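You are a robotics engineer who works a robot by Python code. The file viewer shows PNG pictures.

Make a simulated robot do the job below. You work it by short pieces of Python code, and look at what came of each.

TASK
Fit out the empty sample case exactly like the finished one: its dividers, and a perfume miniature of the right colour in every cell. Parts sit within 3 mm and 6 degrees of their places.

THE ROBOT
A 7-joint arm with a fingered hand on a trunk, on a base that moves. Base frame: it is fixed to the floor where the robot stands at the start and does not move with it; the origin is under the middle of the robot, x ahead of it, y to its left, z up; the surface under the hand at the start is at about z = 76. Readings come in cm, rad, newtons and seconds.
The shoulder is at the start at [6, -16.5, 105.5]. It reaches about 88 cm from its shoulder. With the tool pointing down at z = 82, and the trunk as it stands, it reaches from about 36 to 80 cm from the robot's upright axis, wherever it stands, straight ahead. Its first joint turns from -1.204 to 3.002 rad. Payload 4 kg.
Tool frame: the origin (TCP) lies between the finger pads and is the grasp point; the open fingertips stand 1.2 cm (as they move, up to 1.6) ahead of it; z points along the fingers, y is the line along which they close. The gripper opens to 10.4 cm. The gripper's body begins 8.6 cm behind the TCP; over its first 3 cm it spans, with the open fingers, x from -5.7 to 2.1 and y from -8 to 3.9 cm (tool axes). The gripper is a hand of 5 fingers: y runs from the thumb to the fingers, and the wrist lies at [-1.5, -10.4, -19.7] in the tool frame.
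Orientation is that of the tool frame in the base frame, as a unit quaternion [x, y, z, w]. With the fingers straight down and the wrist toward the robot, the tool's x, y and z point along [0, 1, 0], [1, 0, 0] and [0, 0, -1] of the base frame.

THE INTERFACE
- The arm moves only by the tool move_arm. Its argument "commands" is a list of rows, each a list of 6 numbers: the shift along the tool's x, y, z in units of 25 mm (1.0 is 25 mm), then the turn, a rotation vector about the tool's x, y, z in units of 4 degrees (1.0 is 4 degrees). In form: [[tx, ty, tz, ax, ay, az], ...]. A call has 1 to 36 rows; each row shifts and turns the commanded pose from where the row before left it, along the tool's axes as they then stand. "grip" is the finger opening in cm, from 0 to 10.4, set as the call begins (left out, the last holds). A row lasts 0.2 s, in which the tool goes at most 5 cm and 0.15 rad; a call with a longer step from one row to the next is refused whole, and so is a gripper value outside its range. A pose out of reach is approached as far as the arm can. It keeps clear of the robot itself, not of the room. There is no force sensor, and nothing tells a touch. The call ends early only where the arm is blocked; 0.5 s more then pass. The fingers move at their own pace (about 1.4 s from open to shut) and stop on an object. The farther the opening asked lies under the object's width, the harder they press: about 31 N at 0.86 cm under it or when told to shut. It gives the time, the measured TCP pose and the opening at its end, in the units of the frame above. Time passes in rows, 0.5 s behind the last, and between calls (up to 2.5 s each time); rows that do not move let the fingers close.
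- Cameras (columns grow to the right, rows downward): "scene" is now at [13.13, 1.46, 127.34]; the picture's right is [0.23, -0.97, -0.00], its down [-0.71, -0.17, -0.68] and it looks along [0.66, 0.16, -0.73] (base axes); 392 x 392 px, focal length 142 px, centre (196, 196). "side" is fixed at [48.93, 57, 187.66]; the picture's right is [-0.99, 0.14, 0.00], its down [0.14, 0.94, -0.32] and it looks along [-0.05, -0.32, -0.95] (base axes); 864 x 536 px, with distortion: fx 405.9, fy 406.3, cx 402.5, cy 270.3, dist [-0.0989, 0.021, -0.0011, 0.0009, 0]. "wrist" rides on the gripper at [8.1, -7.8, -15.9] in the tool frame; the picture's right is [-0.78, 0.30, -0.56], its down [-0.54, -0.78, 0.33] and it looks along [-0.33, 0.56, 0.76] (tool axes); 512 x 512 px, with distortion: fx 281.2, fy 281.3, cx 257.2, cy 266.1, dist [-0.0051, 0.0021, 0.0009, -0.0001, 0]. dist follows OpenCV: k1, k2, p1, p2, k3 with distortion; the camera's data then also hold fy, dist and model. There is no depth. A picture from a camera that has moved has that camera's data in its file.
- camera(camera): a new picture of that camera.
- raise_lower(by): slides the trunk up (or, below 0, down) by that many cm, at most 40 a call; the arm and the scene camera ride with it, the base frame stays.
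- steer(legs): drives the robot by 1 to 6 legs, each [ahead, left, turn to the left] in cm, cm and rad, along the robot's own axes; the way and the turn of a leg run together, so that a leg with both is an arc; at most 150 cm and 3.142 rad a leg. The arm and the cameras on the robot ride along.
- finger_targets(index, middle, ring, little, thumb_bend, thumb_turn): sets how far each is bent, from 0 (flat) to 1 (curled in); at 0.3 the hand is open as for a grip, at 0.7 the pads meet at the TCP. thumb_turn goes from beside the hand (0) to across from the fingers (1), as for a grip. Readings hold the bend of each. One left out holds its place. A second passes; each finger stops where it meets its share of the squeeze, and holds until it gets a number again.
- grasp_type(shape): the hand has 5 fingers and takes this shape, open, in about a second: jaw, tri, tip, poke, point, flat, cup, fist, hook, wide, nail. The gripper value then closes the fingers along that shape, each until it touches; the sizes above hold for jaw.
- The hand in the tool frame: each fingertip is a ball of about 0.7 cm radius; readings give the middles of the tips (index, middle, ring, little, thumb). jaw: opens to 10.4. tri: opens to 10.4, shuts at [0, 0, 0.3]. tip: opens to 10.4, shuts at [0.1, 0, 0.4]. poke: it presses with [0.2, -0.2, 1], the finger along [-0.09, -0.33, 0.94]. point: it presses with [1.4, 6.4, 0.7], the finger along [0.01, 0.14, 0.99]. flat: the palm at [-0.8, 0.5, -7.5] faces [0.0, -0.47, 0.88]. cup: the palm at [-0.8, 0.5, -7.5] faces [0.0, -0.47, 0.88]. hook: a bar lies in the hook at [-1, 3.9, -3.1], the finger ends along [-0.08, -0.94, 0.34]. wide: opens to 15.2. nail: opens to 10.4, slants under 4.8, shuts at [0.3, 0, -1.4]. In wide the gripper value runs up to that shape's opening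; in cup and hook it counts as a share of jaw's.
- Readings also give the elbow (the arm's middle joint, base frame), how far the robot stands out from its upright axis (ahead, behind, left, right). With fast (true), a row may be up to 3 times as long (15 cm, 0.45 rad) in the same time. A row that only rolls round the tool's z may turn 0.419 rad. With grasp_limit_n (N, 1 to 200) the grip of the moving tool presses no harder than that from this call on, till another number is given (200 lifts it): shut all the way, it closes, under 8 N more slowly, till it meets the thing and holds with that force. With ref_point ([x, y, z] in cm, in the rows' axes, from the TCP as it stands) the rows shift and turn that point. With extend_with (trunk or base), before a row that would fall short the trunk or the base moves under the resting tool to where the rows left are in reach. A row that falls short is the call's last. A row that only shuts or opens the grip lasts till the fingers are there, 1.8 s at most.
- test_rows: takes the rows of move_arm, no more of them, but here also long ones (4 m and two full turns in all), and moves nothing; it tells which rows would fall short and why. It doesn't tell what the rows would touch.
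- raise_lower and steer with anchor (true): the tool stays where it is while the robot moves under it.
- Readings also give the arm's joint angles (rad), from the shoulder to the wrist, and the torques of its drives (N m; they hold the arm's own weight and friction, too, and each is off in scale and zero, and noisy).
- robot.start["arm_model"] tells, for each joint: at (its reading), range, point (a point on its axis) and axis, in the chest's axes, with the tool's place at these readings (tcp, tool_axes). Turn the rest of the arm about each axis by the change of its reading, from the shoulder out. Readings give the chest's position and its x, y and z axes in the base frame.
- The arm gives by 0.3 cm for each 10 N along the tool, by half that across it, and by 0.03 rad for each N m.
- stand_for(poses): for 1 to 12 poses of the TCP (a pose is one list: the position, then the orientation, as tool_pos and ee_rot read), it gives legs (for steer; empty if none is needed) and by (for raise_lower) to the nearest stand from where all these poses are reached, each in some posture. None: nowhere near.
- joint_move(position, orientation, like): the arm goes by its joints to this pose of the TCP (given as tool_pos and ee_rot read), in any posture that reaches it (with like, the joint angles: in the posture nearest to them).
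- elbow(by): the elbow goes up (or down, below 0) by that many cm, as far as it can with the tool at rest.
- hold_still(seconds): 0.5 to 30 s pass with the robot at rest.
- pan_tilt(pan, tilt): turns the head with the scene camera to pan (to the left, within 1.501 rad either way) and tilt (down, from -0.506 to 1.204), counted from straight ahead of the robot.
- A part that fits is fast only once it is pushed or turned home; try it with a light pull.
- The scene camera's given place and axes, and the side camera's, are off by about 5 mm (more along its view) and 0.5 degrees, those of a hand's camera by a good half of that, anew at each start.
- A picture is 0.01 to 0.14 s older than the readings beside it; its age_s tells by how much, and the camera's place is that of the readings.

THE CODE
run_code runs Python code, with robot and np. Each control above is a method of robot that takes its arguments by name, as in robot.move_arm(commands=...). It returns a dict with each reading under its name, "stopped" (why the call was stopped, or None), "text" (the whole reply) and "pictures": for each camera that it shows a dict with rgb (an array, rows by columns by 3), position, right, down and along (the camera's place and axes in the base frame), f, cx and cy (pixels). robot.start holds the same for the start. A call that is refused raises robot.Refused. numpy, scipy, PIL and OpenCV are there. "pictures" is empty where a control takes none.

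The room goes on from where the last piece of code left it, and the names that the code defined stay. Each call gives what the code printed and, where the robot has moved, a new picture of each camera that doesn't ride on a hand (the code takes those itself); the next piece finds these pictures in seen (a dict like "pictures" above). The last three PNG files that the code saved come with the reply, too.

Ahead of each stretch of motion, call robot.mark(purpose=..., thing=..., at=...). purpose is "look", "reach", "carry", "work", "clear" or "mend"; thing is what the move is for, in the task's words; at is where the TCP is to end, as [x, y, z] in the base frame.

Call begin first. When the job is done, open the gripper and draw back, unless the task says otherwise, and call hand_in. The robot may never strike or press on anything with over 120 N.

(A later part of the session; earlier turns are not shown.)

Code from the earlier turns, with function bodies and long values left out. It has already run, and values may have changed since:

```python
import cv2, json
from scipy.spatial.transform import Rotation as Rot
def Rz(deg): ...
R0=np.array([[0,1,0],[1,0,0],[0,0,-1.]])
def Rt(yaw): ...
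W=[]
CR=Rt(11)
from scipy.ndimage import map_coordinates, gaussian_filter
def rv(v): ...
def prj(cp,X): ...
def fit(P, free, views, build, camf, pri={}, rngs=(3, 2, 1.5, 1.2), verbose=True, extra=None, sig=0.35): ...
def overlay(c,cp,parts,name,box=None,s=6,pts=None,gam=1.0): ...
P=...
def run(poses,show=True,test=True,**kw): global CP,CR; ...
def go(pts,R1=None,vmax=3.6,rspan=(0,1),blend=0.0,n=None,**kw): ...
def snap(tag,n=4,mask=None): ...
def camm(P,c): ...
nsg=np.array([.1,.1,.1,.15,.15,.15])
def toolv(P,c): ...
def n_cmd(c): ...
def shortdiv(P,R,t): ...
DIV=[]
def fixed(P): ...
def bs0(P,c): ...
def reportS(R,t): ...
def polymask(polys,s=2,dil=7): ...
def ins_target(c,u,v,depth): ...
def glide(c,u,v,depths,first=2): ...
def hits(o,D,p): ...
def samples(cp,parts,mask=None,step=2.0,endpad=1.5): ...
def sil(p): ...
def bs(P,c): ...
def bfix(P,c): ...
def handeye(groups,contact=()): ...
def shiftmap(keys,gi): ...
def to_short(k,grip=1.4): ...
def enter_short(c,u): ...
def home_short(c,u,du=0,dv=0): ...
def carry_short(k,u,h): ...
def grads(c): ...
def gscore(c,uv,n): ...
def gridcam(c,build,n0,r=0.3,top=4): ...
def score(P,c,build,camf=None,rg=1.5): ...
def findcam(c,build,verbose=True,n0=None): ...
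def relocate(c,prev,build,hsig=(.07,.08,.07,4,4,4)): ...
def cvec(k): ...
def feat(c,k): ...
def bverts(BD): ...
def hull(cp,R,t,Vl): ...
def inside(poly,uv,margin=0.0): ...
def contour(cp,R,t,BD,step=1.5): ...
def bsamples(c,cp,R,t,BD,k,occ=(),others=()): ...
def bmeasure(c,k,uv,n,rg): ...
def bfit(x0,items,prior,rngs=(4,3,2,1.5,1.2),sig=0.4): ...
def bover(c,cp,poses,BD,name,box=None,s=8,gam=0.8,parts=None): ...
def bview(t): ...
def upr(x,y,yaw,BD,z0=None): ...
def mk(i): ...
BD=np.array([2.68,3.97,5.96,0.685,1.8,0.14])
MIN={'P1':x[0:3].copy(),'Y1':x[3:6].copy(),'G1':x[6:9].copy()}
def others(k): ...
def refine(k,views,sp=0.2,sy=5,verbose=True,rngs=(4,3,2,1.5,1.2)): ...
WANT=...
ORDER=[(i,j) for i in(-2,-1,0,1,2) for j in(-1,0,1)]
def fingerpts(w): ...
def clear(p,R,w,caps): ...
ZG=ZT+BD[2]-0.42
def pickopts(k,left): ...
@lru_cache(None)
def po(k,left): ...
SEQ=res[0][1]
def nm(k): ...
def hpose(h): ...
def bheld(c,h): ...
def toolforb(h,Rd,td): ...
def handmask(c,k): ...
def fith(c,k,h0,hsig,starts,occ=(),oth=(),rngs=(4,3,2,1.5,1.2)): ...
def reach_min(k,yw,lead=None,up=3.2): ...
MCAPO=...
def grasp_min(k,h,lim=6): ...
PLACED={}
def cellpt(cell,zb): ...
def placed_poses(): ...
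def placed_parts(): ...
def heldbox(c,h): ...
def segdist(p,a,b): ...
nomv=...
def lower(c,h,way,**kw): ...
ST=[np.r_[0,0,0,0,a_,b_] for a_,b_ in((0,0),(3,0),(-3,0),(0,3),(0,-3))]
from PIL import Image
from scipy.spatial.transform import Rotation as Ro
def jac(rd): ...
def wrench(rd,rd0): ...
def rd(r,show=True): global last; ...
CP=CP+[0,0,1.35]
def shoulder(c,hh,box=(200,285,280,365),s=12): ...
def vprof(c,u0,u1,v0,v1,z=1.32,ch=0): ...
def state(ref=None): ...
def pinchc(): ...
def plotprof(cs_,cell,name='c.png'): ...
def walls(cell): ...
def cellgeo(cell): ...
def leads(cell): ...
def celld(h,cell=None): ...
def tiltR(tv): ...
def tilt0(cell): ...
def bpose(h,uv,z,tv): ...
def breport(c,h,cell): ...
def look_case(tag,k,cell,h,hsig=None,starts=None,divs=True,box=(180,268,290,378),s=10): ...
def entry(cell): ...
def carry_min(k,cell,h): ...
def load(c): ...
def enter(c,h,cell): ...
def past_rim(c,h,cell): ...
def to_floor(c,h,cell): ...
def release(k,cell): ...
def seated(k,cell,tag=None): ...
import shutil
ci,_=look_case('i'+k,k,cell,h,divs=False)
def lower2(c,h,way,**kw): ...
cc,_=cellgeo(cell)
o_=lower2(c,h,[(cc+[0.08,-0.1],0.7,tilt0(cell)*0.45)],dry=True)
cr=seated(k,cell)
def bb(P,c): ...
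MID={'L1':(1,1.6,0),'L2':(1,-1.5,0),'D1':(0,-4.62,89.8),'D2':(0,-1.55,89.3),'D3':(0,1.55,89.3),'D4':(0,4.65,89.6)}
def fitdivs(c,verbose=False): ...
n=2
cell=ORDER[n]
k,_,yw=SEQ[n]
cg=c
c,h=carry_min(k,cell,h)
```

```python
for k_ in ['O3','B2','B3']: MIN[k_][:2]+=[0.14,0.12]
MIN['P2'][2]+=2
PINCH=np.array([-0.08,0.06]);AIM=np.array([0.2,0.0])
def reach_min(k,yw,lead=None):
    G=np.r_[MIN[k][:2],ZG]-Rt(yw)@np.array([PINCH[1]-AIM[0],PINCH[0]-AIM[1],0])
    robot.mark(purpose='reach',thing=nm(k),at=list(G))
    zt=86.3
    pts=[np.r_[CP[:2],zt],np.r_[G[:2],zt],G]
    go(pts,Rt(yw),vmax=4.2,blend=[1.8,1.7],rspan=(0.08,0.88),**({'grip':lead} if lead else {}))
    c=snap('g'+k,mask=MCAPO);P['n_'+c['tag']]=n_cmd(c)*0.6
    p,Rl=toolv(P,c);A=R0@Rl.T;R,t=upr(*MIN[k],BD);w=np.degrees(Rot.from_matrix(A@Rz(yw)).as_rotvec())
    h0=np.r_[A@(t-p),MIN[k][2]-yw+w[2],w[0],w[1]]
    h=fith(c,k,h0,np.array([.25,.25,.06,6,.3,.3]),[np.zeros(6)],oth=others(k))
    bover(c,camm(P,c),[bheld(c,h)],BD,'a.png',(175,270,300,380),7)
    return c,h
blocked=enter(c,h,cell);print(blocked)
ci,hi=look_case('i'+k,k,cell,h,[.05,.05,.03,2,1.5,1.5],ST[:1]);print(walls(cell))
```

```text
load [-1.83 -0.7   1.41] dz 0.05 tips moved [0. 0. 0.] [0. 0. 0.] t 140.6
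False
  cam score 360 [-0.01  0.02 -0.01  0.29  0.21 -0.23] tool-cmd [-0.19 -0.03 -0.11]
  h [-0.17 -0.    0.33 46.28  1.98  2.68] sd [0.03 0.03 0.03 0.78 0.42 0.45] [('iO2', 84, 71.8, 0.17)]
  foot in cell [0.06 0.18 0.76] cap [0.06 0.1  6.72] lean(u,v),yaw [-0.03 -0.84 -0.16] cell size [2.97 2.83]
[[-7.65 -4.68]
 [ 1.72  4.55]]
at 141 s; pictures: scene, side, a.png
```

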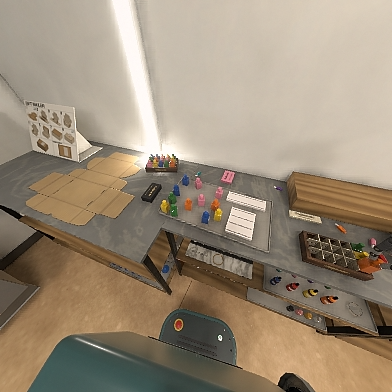

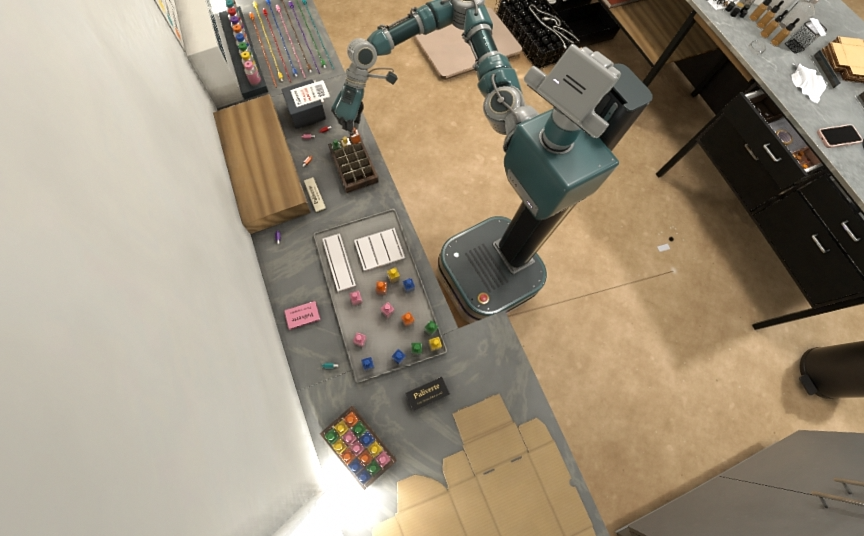

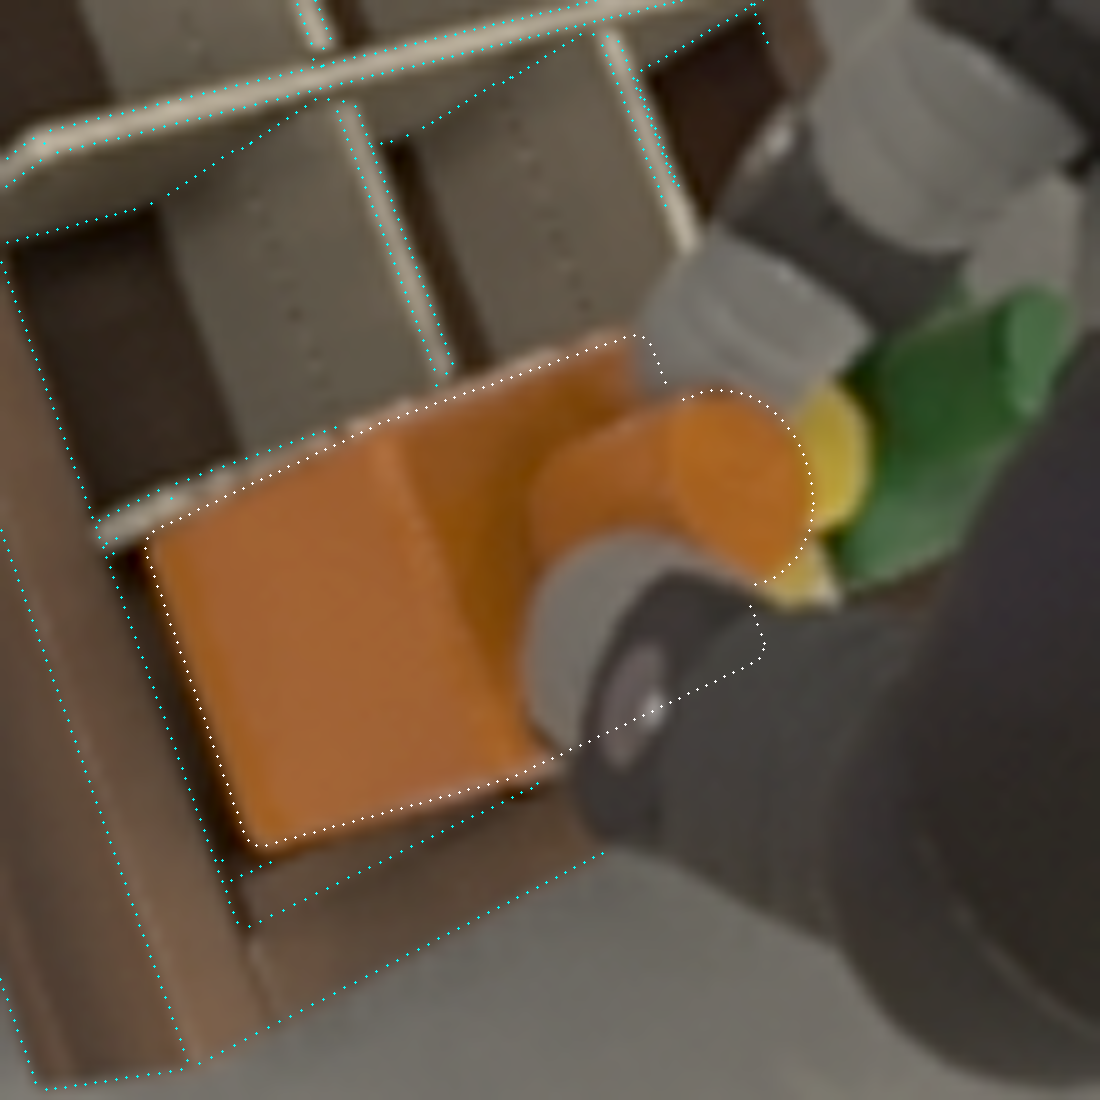

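```python
def bgshift(c0,c1,show=False):
    """shift of the table in the case-fixed map between two views (= minus the slide of the case)"""
    xs=np.arange(44,68,0.06);ys=np.arange(-32,8,0.06);X_,Y_=np.meshgrid(xs,ys);out=[]
    for cv_ in (c0,c1):
        uv_=prj(camm(P,cv_),np.c_[X_.ravel(),Y_.ravel(),np.full(X_.size,76.39)]).astype(np.float32).reshape(*X_.shape,2)
        g_=cv2.cvtColor(cv_['rgb'],cv2.COLOR_RGB2GRAY).astype(np.float32)
        out.append(cv2.remap(g_,uv_[...,0],uv_[...,1],cv2.INTER_CUBIC))
    if show: Image.fromarray(np.clip(np.hstack(out)[::-1]*1.5,0,255).astype(np.uint8)).save('b.png')
    res=[]
    for (x0,x1,y0,y1) in [(46,52,-7,-2),(52,58,-6,0),(44,46.5,-20,-10)]:
        sl=(slice(int((y0+32)/.06),int((y1+32)/.06)),slice(int((x0-44)/.06),int((x1-44)/.06)))
        a_,b_=[gaussian_filter(o_,1.5)[sl]-gaussian_filter(o_,12)[sl] for o_ in out]
        try:
            cc_,M_=cv2.findTransformECC(a_,b_,np.eye(2,3,dtype=np.float32),cv2.MOTION_TRANSLATION,(3,100,1e-5),None,1);res.append((round(cc_,2),(M_[:,2]*0.06).round(2)))
        except Exception as e_: res.append(None)
    return res
allv={v_['tag']:v_ for v_ in W}
for a_,b_ in [('hO2','iO2'),('hY1','iY1'),('hY1','hO2'),('hG1','iG1')]:
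    print(a_,b_,bgshift(allv[a_],allv[b_],a_=='hO2'),[np.array(allv[t_]['rd']['tool_pos'])-allv[t_]['cmd'][0] for t_ in (a_,b_)])
```

```text
hO2 iO2 [(0.97, array([-0.02,  0.02], dtype=float32)), (0.97, array([-0.04, -0.01], dtype=float32)), (0.97, array([-0.01,  0.02], dtype=float32))] [array([ 0.18, -0.03, -0.13]), array([-0.12, -0.11, -0.08])]
hY1 iY1 [(0.96, array([-0.01, -0.01], dtype=float32)), (0.96, array([-0.01, -0.03], dtype=float32)), (0.8, array([ 0.02, -0.  ], dtype=float32))] [array([ 0.16, -0.03, -0.1 ]), array([ 0.03, -0.01, -0.08])]
hY1 hO2 [(0.96, array([-0.05, -0.03], dtype=float32)), (0.95, array([-0.05, -0.02], dtype=float32)), (0.72, array([ 0.01, -0.06], dtype=float32))] [array([ 0.16, -0.03, -0.1 ]), array([ 0.18, -0.03, -0.13])]
hG1 iG1 [(0.98, array([-0.01, -0.01], dtype=float32)), (0.98, array([-0.01, -0.02], dtype=float32)), (0.93, array([ 0.03, -0.01], dtype=float32))] [array([ 0.04, -0.04, -0.04]), array([ 0.11,  0.06, -0.06])]
at 141 s; pictures: b.png
```

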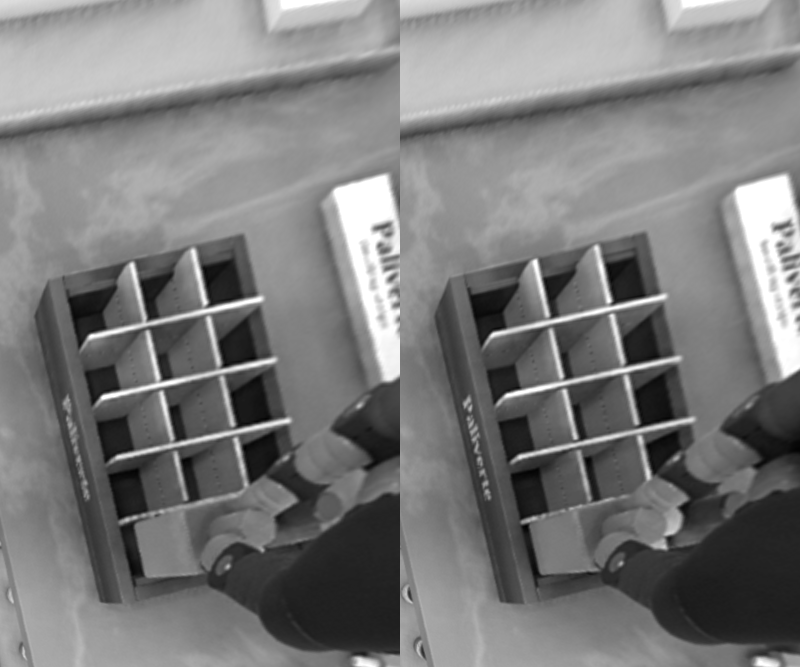

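```python
h=(h+hi)/2
def finish(ci,h,k,cell):
    lead,snug=leads(cell)
    if snug.any() and past_rim(ci,h,cell): print('BLOCKED at the rim');return False
    if to_floor(ci,h,cell): print('BLOCKED near the floor');return False
    release(k,cell);seated(k,cell);return True
ok=finish(ci,h,k,cell)
```

```text
load [ 0.52 -0.26  0.32] dz 0.08 tips moved [0. 0. 0.] [0. 0. 0.] t 141.6
  load [ 2.97  0.61 -1.44] dz -0.05 tips moved [0. 0. 0.] [0. 0. 0.] t 142.7
  cam score 350 [-0.2   0.02 -0.01  0.09 -0.05 -0.1 ] tool-cmd [-0.12  0.05 -0.11]
  seated (u,v,z,yaw) [-0.05 -0.03 -0.01 -0.34] [0.01 0.07 0.09 0.79] [('rO2', 55, 47.8, 0.15)]
at 144 s; pictures: scene, side, b.png
```

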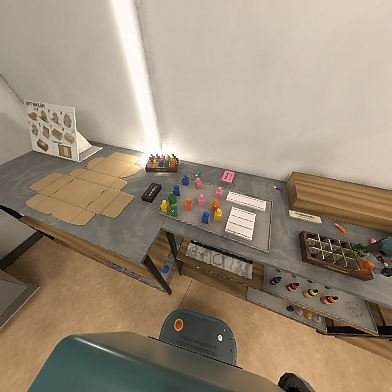

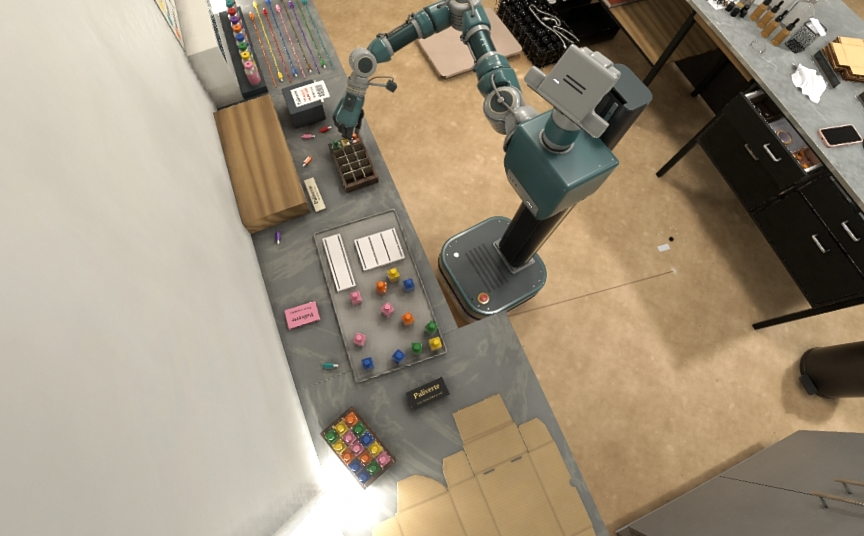

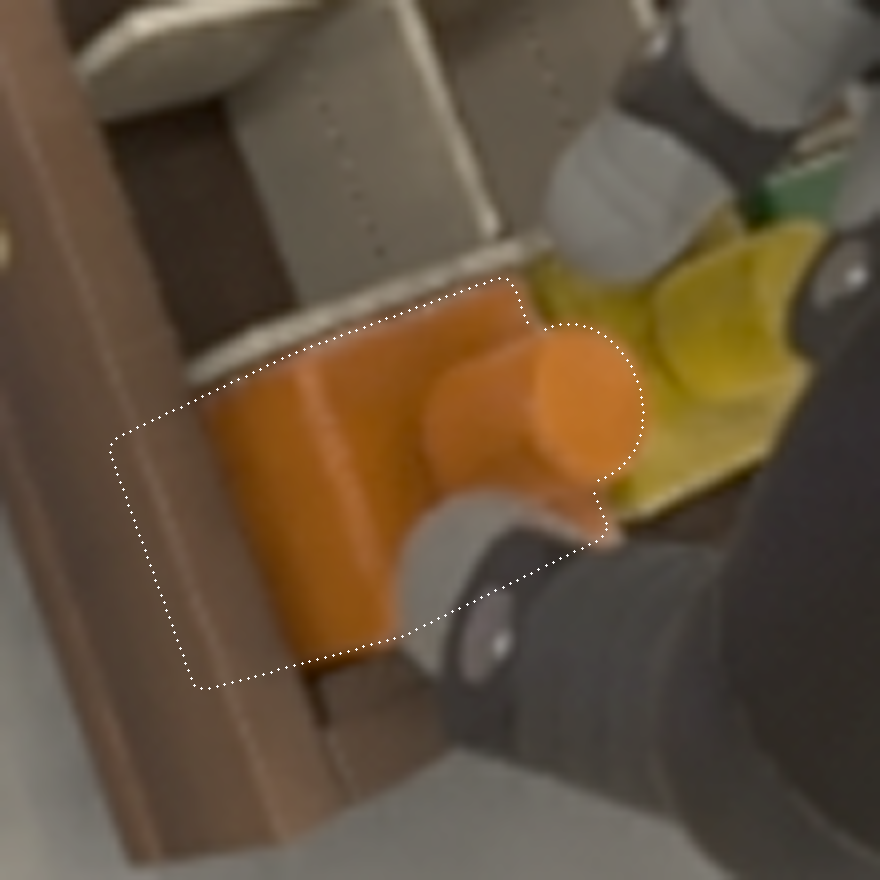

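```python
def enter(c,h,cell):
    lead,snug=leads(cell);cc,_=cellgeo(cell);tv=tilt0(cell);e=entry(cell)
    if np.abs(lead).sum()==0:
        way=[(e,1.6,tv),(e,1.15,tv),(cc+0.1*snug,0.8,tv)]
    else:
        zc=1.32+(0.163 if np.abs(lead).sum()==2 else 0);f=cc+[0.15,0.22]*lead-0.14*snug
        way=[(e,zc+0.4,tv),(e,zc+0.06,tv),(f,zc-0.06,tv),(f,zc-0.38,tv*0.9),(cc+[0.06,0.1]*lead+0.08*snug,0.7,tv*0.45)]
    lower2(c,h,way);return load(c)
n=3;cell=ORDER[n];k,_,yw=SEQ[n];print(cell,k,yw,MIN[k],leads(cell))
c,h=reach_min(k,yw);cg=c
Image.fromarray(c['rgb']).resize((768,768),Image.BICUBIC).save('b.png')
```

```text
(-1, -1) Y2 61.25696193644196 [45.87 21.14 16.26] (array([-1.,  0.]), array([0., 1.]))
t 148.2 cmd [45.79 21.27 82.28] dev [ 0.02  0.05 -0.15] drot [-0.14 -0.08 -0.22] open 2.27 stop None q [1.145, 0.688, -1.182, 2.086, 0.976, -1.281, 0.595] chest z 105.34
  h [ -0.2    0.02   0.39 -45.6   -0.14   0.02] sd [0.03 0.03 0.05 0.96 0.25 0.25] [('gY2', 81, 71.8, 0.19)]
at 148 s; pictures: scene, side, a.png, b.png
```

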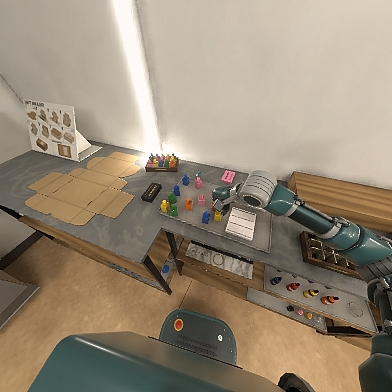

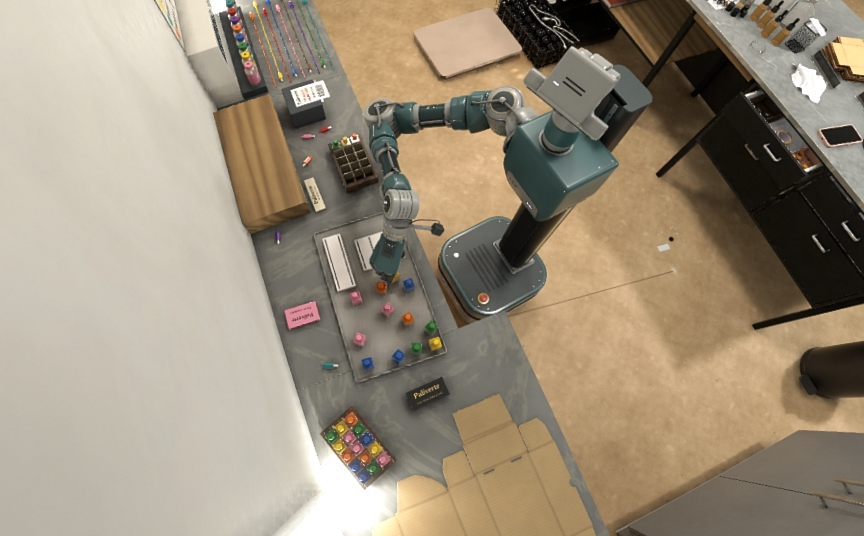

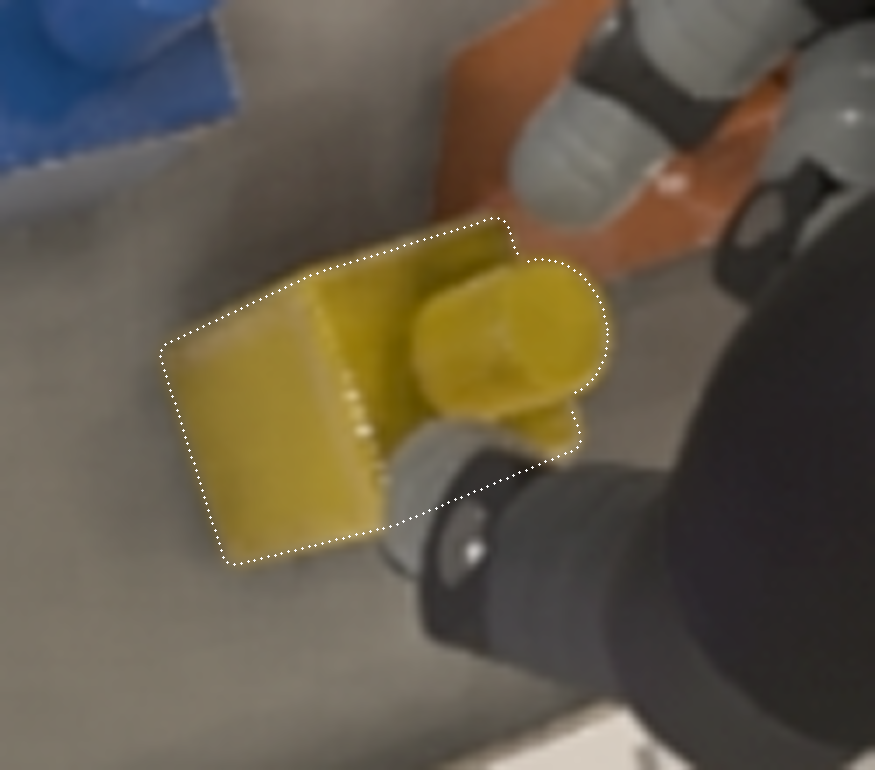

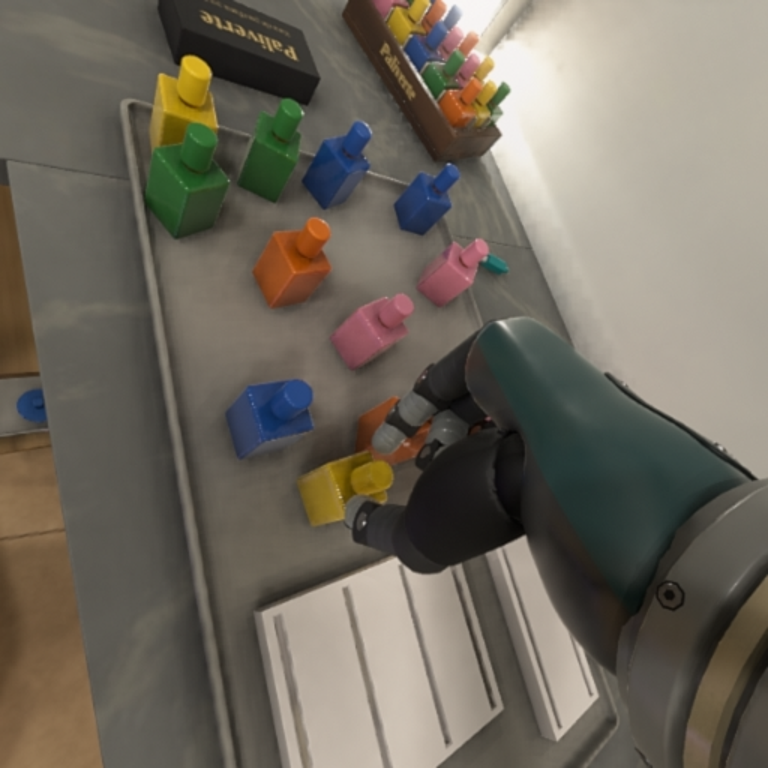

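```python
def regtray(c,known):
    cp=camm(P,c);o=cp[0]
    def mk_(k_):
        R_,t_=upr(*MIN[k_],BD)
        return lambda x:(rv(x[3:]/100)@R_,o+rv(x[3:]/100)@(t_-o)+x[:3],BD)
    it=[(c,cp,k_,mk_(k_),(),others(k_)) for k_ in known]
    x,sd,inf=bfit(np.zeros(6),it,lambda x:x/[.2,.2,.1,.4,.4,.4]);print('reg',x,inf)
    n_=P['n_'+c['tag']];P['n_'+c['tag']]=n_-x
regtray(cg,['Y2','B1','P2','O3','P3','B2','B3'])
for k_ in ['G2','Y3','G3']:
    refine(k_,[cg],sp=0.4,sy=8,rngs=(8,6,4,3,2,1.5,1.2))
bover(cg,camm(P,cg),[upr(*MIN[k_],BD) for k_ in ['G2','Y3','G3','O3','B2','B3','P3','P2','B1']],BD,'b.png',(80,25,340,320),4)
c,h=grasp_min(k,h)
assert 0.7<last['opening']<1.4
c,h=carry_min(k,cell,h)
```

```text
reg [-0.12 -0.15  0.01  0.36 -0.1   0.25] [('gY2', 81, 65.6, 0.24), ('gY2', 115, 34.2, 0.7), ('gY2', 107, 78.3, 0.16), ('gY2', 118, 101.4, 0.17), ('gY2', 94, 78.7, 0.15), ('gY2', 108, 63.2, 0.35), ('gY2', 95, 62.7, 0.31)]
G2 [37.9  37.51 39.66] moved [-0.08 -0.14 -4.14] [0.01 0.02 1.47] [('gY2', 141, 79.9, 0.23)]
Y3 [37.54 41.92  7.66] moved [-0.07  0.04 -1.75] [0.01 0.03 0.85] [('gY2', 92, 72.8, 0.22)]
G3 [42.69 42.47 80.08] moved [-0.01  0.05  0.  ] [0.02 0.03 0.96] [('gY2', 123, 64.9, 0.27)]
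open 0.81
tips [0.12, 1.03, 0.57] [-0.95, -0.34, -4.62] [0.0, -1.49, 0.28] bend [0.65, 0.93, 0.95, 0.96, 0.65, 1.0]
  h [ -0.25   0.01   0.37 -43.73  -0.28  -1.02] sd [0.04 0.03 0.04 1.01 0.41 0.45] [('cY2', 80, 71.8, 0.16)]
near False True
t 153.4 cmd [ 57.33 -21.06  87.09] dev [ 0.18 -0.07 -0.24] drot [-0.07  0.08 -0.04] open 1.01 stop None q [0.901, 1.672, -0.956, 1.649, 2.197, -1.019, -0.785] chest z 105.54
open 1.01
tips [0.11, 0.95, 0.34] [-0.8, -0.23, -5.76] [0.0, -1.49, 0.28] bend [0.67, 1.0, 1.0, 1.0, 0.64, 1.0]
  cam score 327 [-0.31  0.04 -0.19  0.74 -0.5  -0.35] tool-cmd [-0.07 -0.03 -0.13]
  h [ -0.26  -0.01   0.38 -42.66   0.94   0.92] sd [0.04 0.03 0.05 0.86 0.47 0.48] [('hY2', 83, 71.0, 0.1)]
  foot in cell [0.08 0.09 1.94] cap [-0.75 -0.13  7.84] lean(u,v),yaw [-8.01 -2.07  1.14] cell size [2.82 2.94]
at 153 s; pictures: scene, side, b.png, a.png
```

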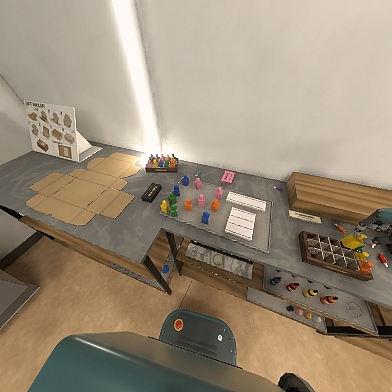

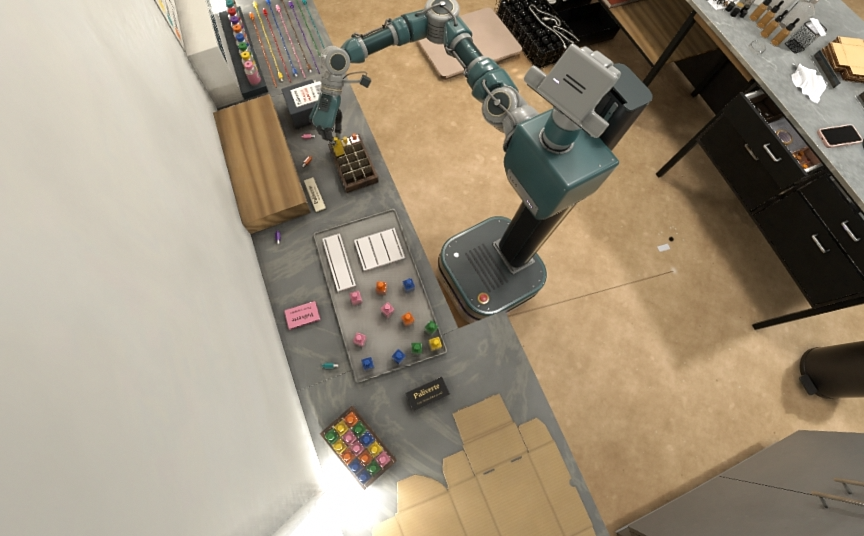

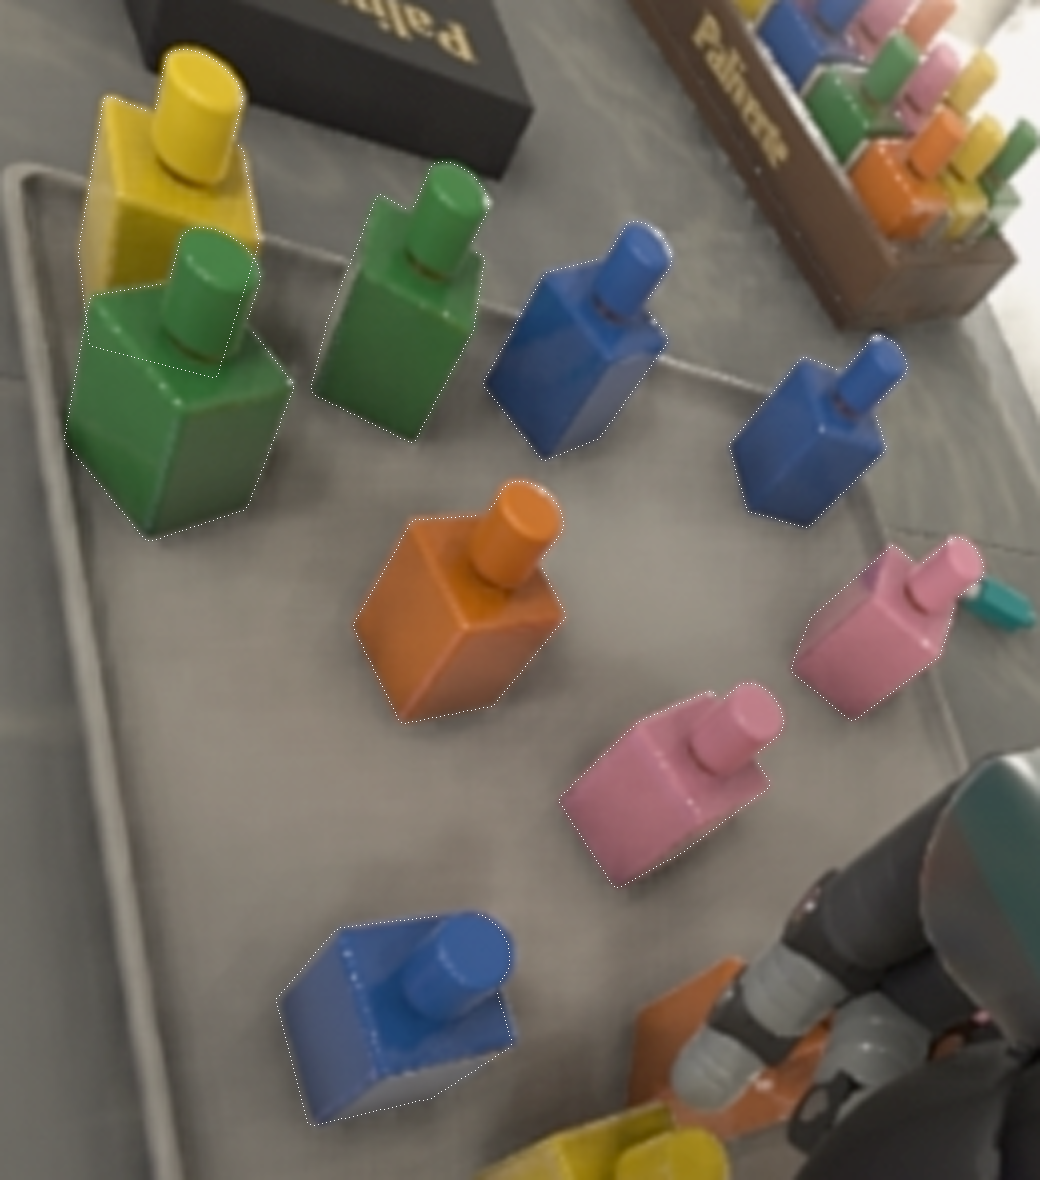

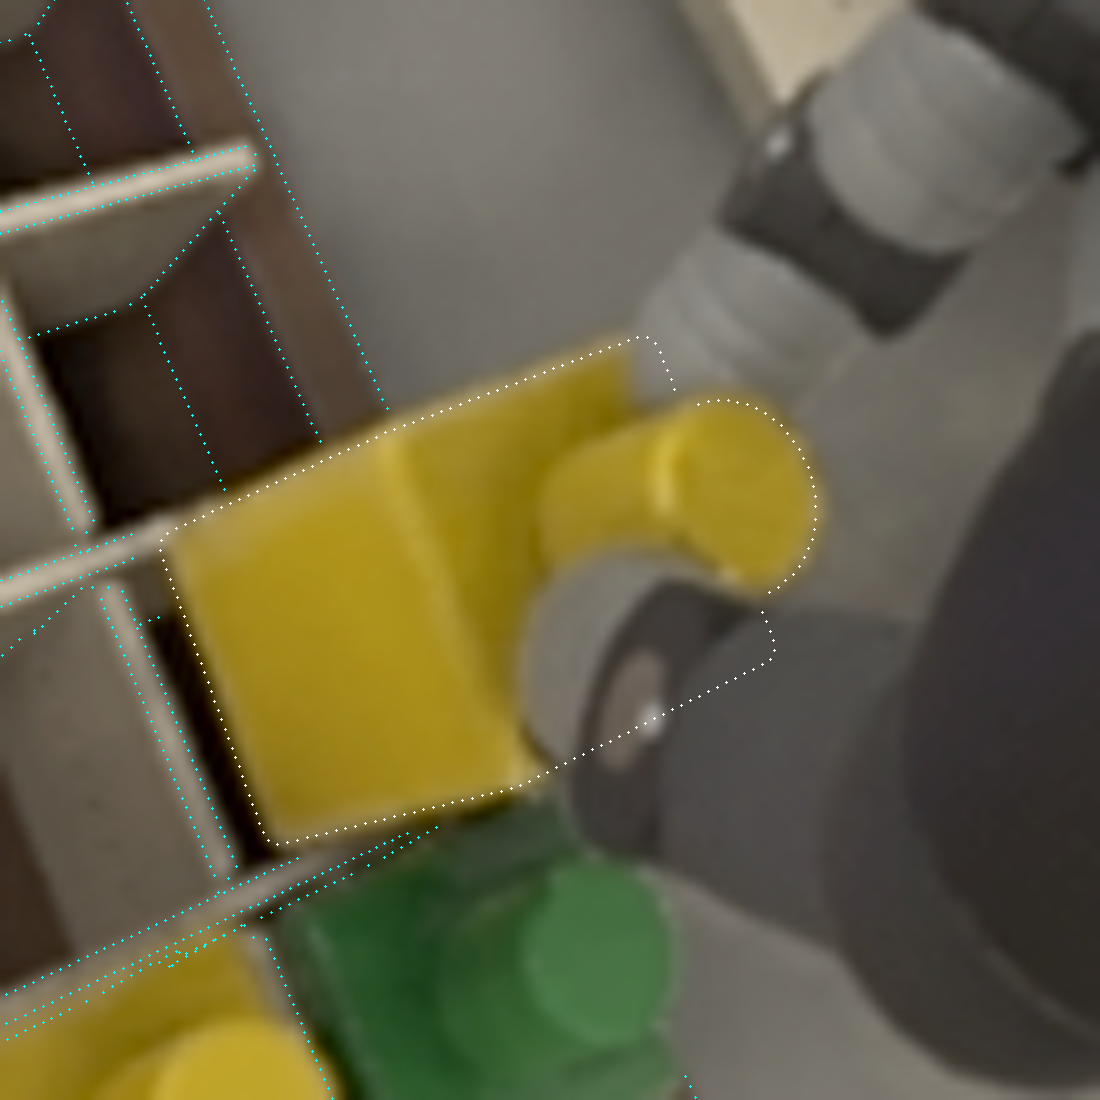

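```python
blocked=enter(c,h,cell);print(blocked)
ci,_=look_case('i'+k,k,cell,h,divs=True);print(walls(cell))
plotprof([ci],cell)
```

```text
load [-3.87 -3.19  3.12] dz 0.08 tips moved [0. 0. 0.] [0. 0. 0.] t 154.8
False
  cam score 343 [-0.2  -0.02 -0.05  0.68 -0.07 -0.16] tool-cmd [-0.1   0.02 -0.1 ]
  foot in cell [0.04 0.13 0.75] cap [-0.34  0.15  6.7 ] lean(u,v),yaw [-3.67  0.27 -0.03] cell size [2.91 2.95]
[[-4.56 -1.65]
 [-4.55 -1.6 ]]
at 155 s; pictures: scene, side, a.png, c.png
```

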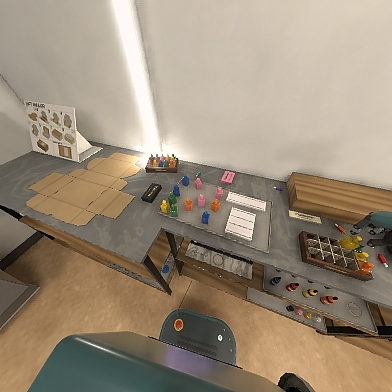

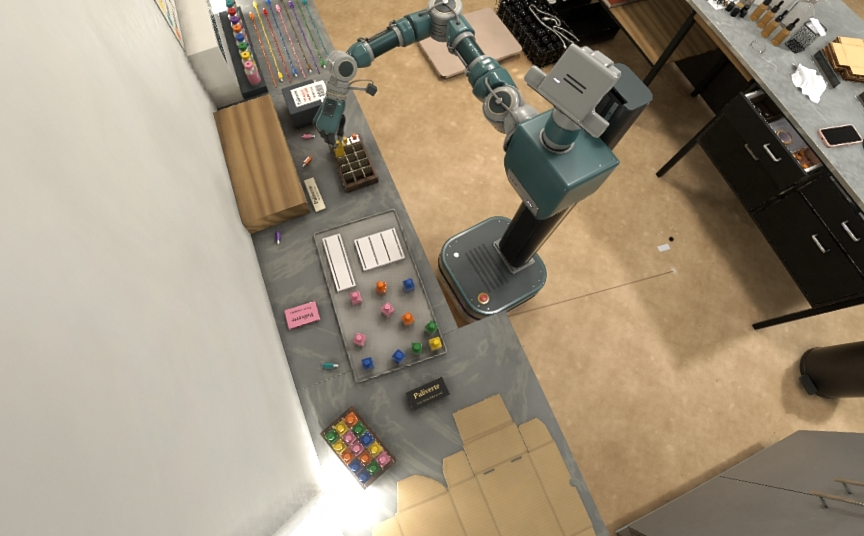

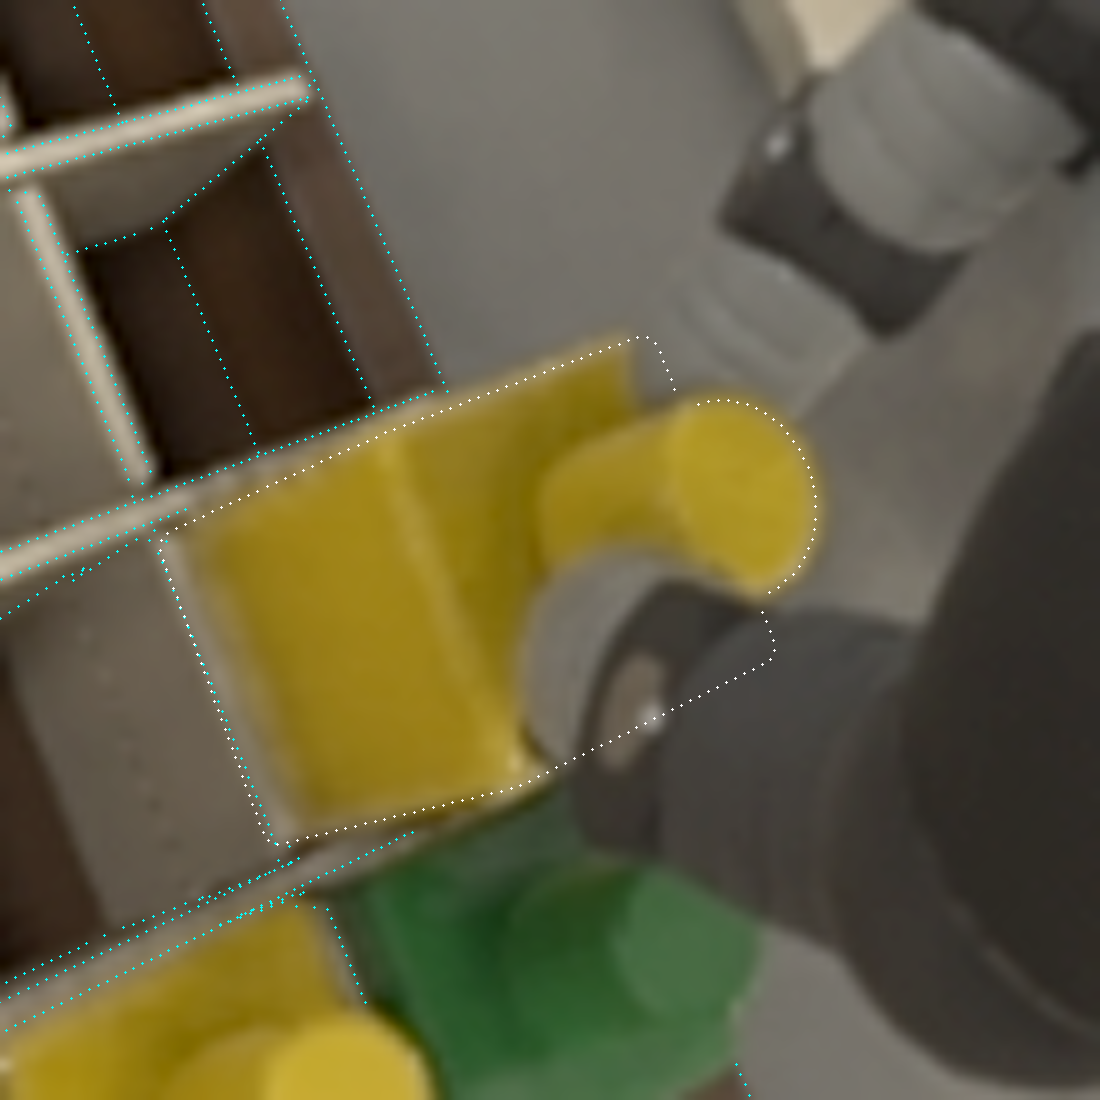

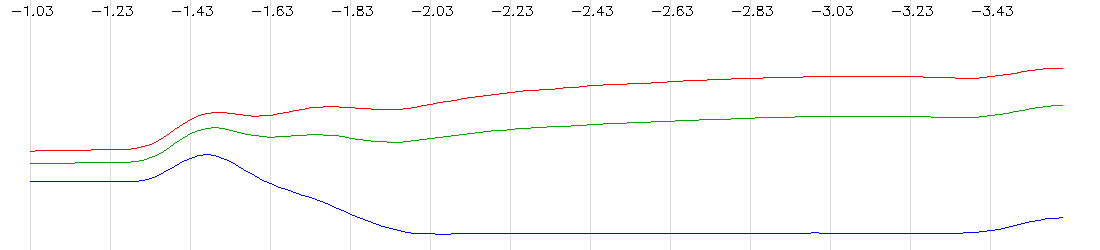

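```python
ok=finish(ci,h,k,cell)
```

```text
load [ 2.27  1.14 -1.57] dz 0.03 tips moved [0. 0. 0.] [0. 0. 0.] t 155.7
  load [ 1.49  2.13 -1.84] dz 0.12 tips moved [0. 0. 0.] [0. 0. 0.] t 156.6
  cam score 350 [-0.12 -0.01  0.02  0.49 -0.08 -0.11] tool-cmd [-0.08 -0.   -0.  ]
  seated (u,v,z,yaw) [-0.06 -0.01 -0.08 -1.2 ] [0.01 0.08 0.1  1.19] [('rY2', 39, 30.6, 0.14)]
at 158 s; pictures: scene, side, b.png
```

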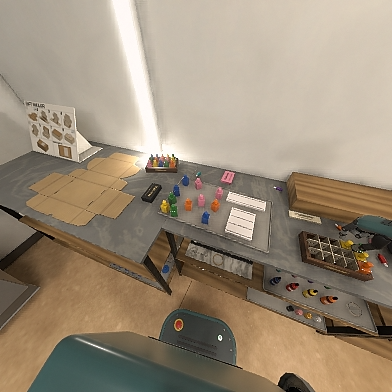

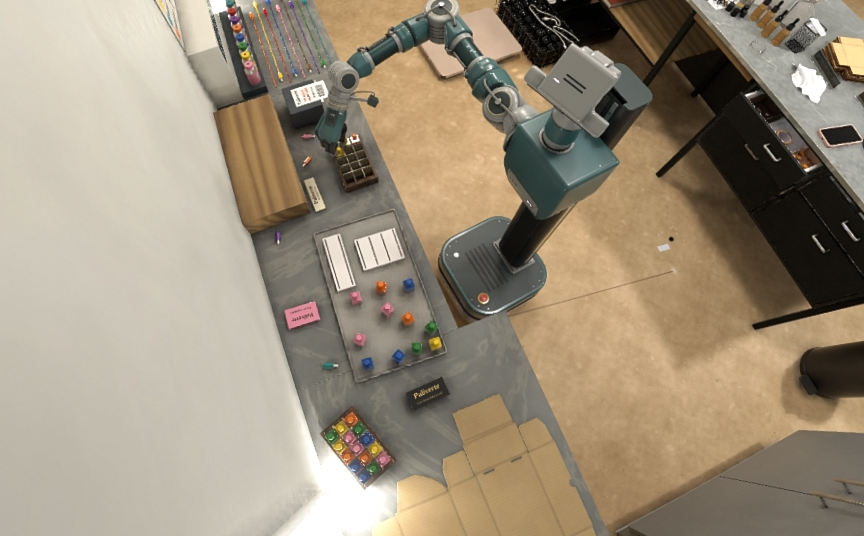

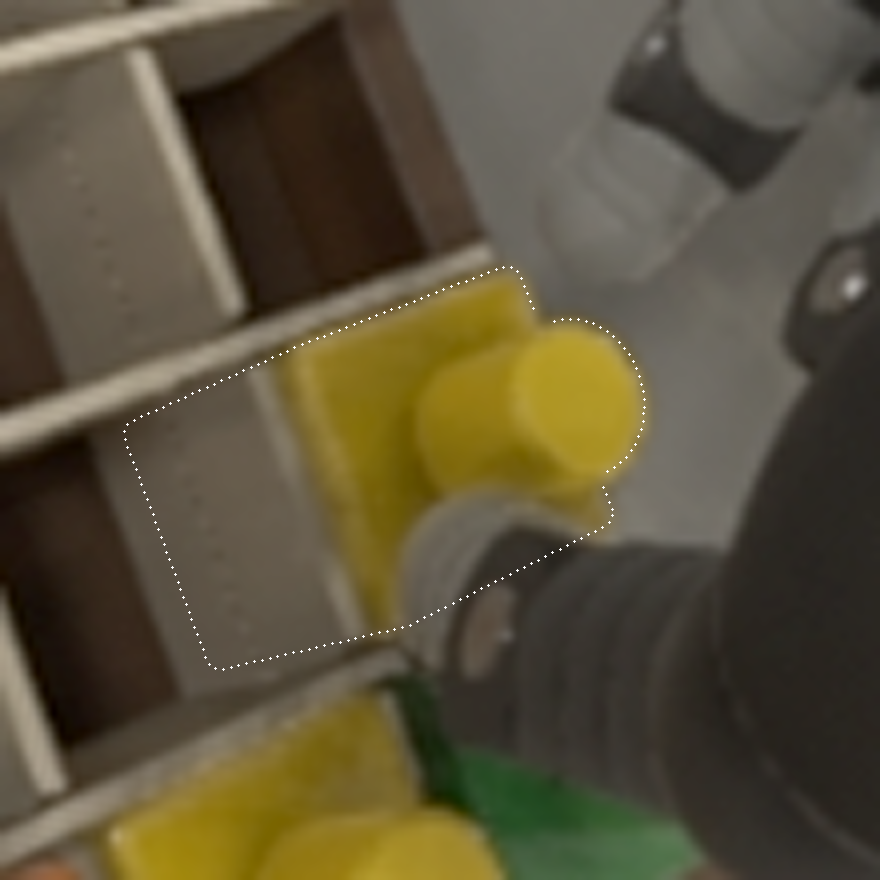

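```python
def pyaw(k,y0):
    y_=MIN[k][2]+45;return y_+90*np.round((y0-y_)/90)
def fetch(n):
    global k,cell,c,h,cg
    cell=ORDER[n];k,_,yw=SEQ[n];yw=pyaw(k,yw);print(n,cell,k,yw,MIN[k],leads(cell),WANT[cell] if isinstance(WANT,dict) else '')
    c,h=reach_min(k,yw);cg=c;shutil.copy('a.png','b.png')
    assert np.abs(h[:2]-PINCH).max()<0.45 and abs(h[2]-0.37)<0.2 and abs(abs(h[3])-45)<7
    c,h=grasp_min(k,h)
    assert 0.7<last['opening']<1.4
    c,h=carry_min(k,cell,h)
fetch(4)
```

```text
4 (-1, 0) P1 53.27820581815342 [57.09 26.19  8.28] (array([-1., -1.]), array([0., 0.])) P
t 162.3 cmd [57.03 26.34 82.28] dev [-0.07 -0.05 -0.15] drot [ 0.07  0.22 -0.  ] open 2.19 stop None q [1.201, 0.496, -1.161, 1.637, 0.967, -1.229, 0.471] chest z 105.63
  h [ -0.12  -0.09   0.39 -45.11   0.05   0.05] sd [0.03 0.03 0.05 0.91 0.25 0.26] [('gP1', 80, 65.6, 0.16)]
open 0.42
tips [0.13, 1.0, 0.51] [-0.91, -0.32, -4.71] [-0.07, -1.49, 0.36] bend [0.65, 0.93, 0.95, 0.96, 0.66, 1.0]
  h [ -0.2    0.07   0.4  -43.32  -0.02   0.21] sd [0.04 0.03 0.04 1.03 0.47 0.54] [('cP1', 81, 65.8, 0.19)]
Traceback (most recent call last):
  File "code117", line 11, in <module>
    fetch(4)
    ~~~~~^^^
  File "code117", line 9, in fetch
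    assert 0.7<last['opening']<1.4
           ^^^^^^^^^^^^^^^^^^^^^^^
AssertionError
at 163 s; pictures: scene, side, b.png, a.png
```

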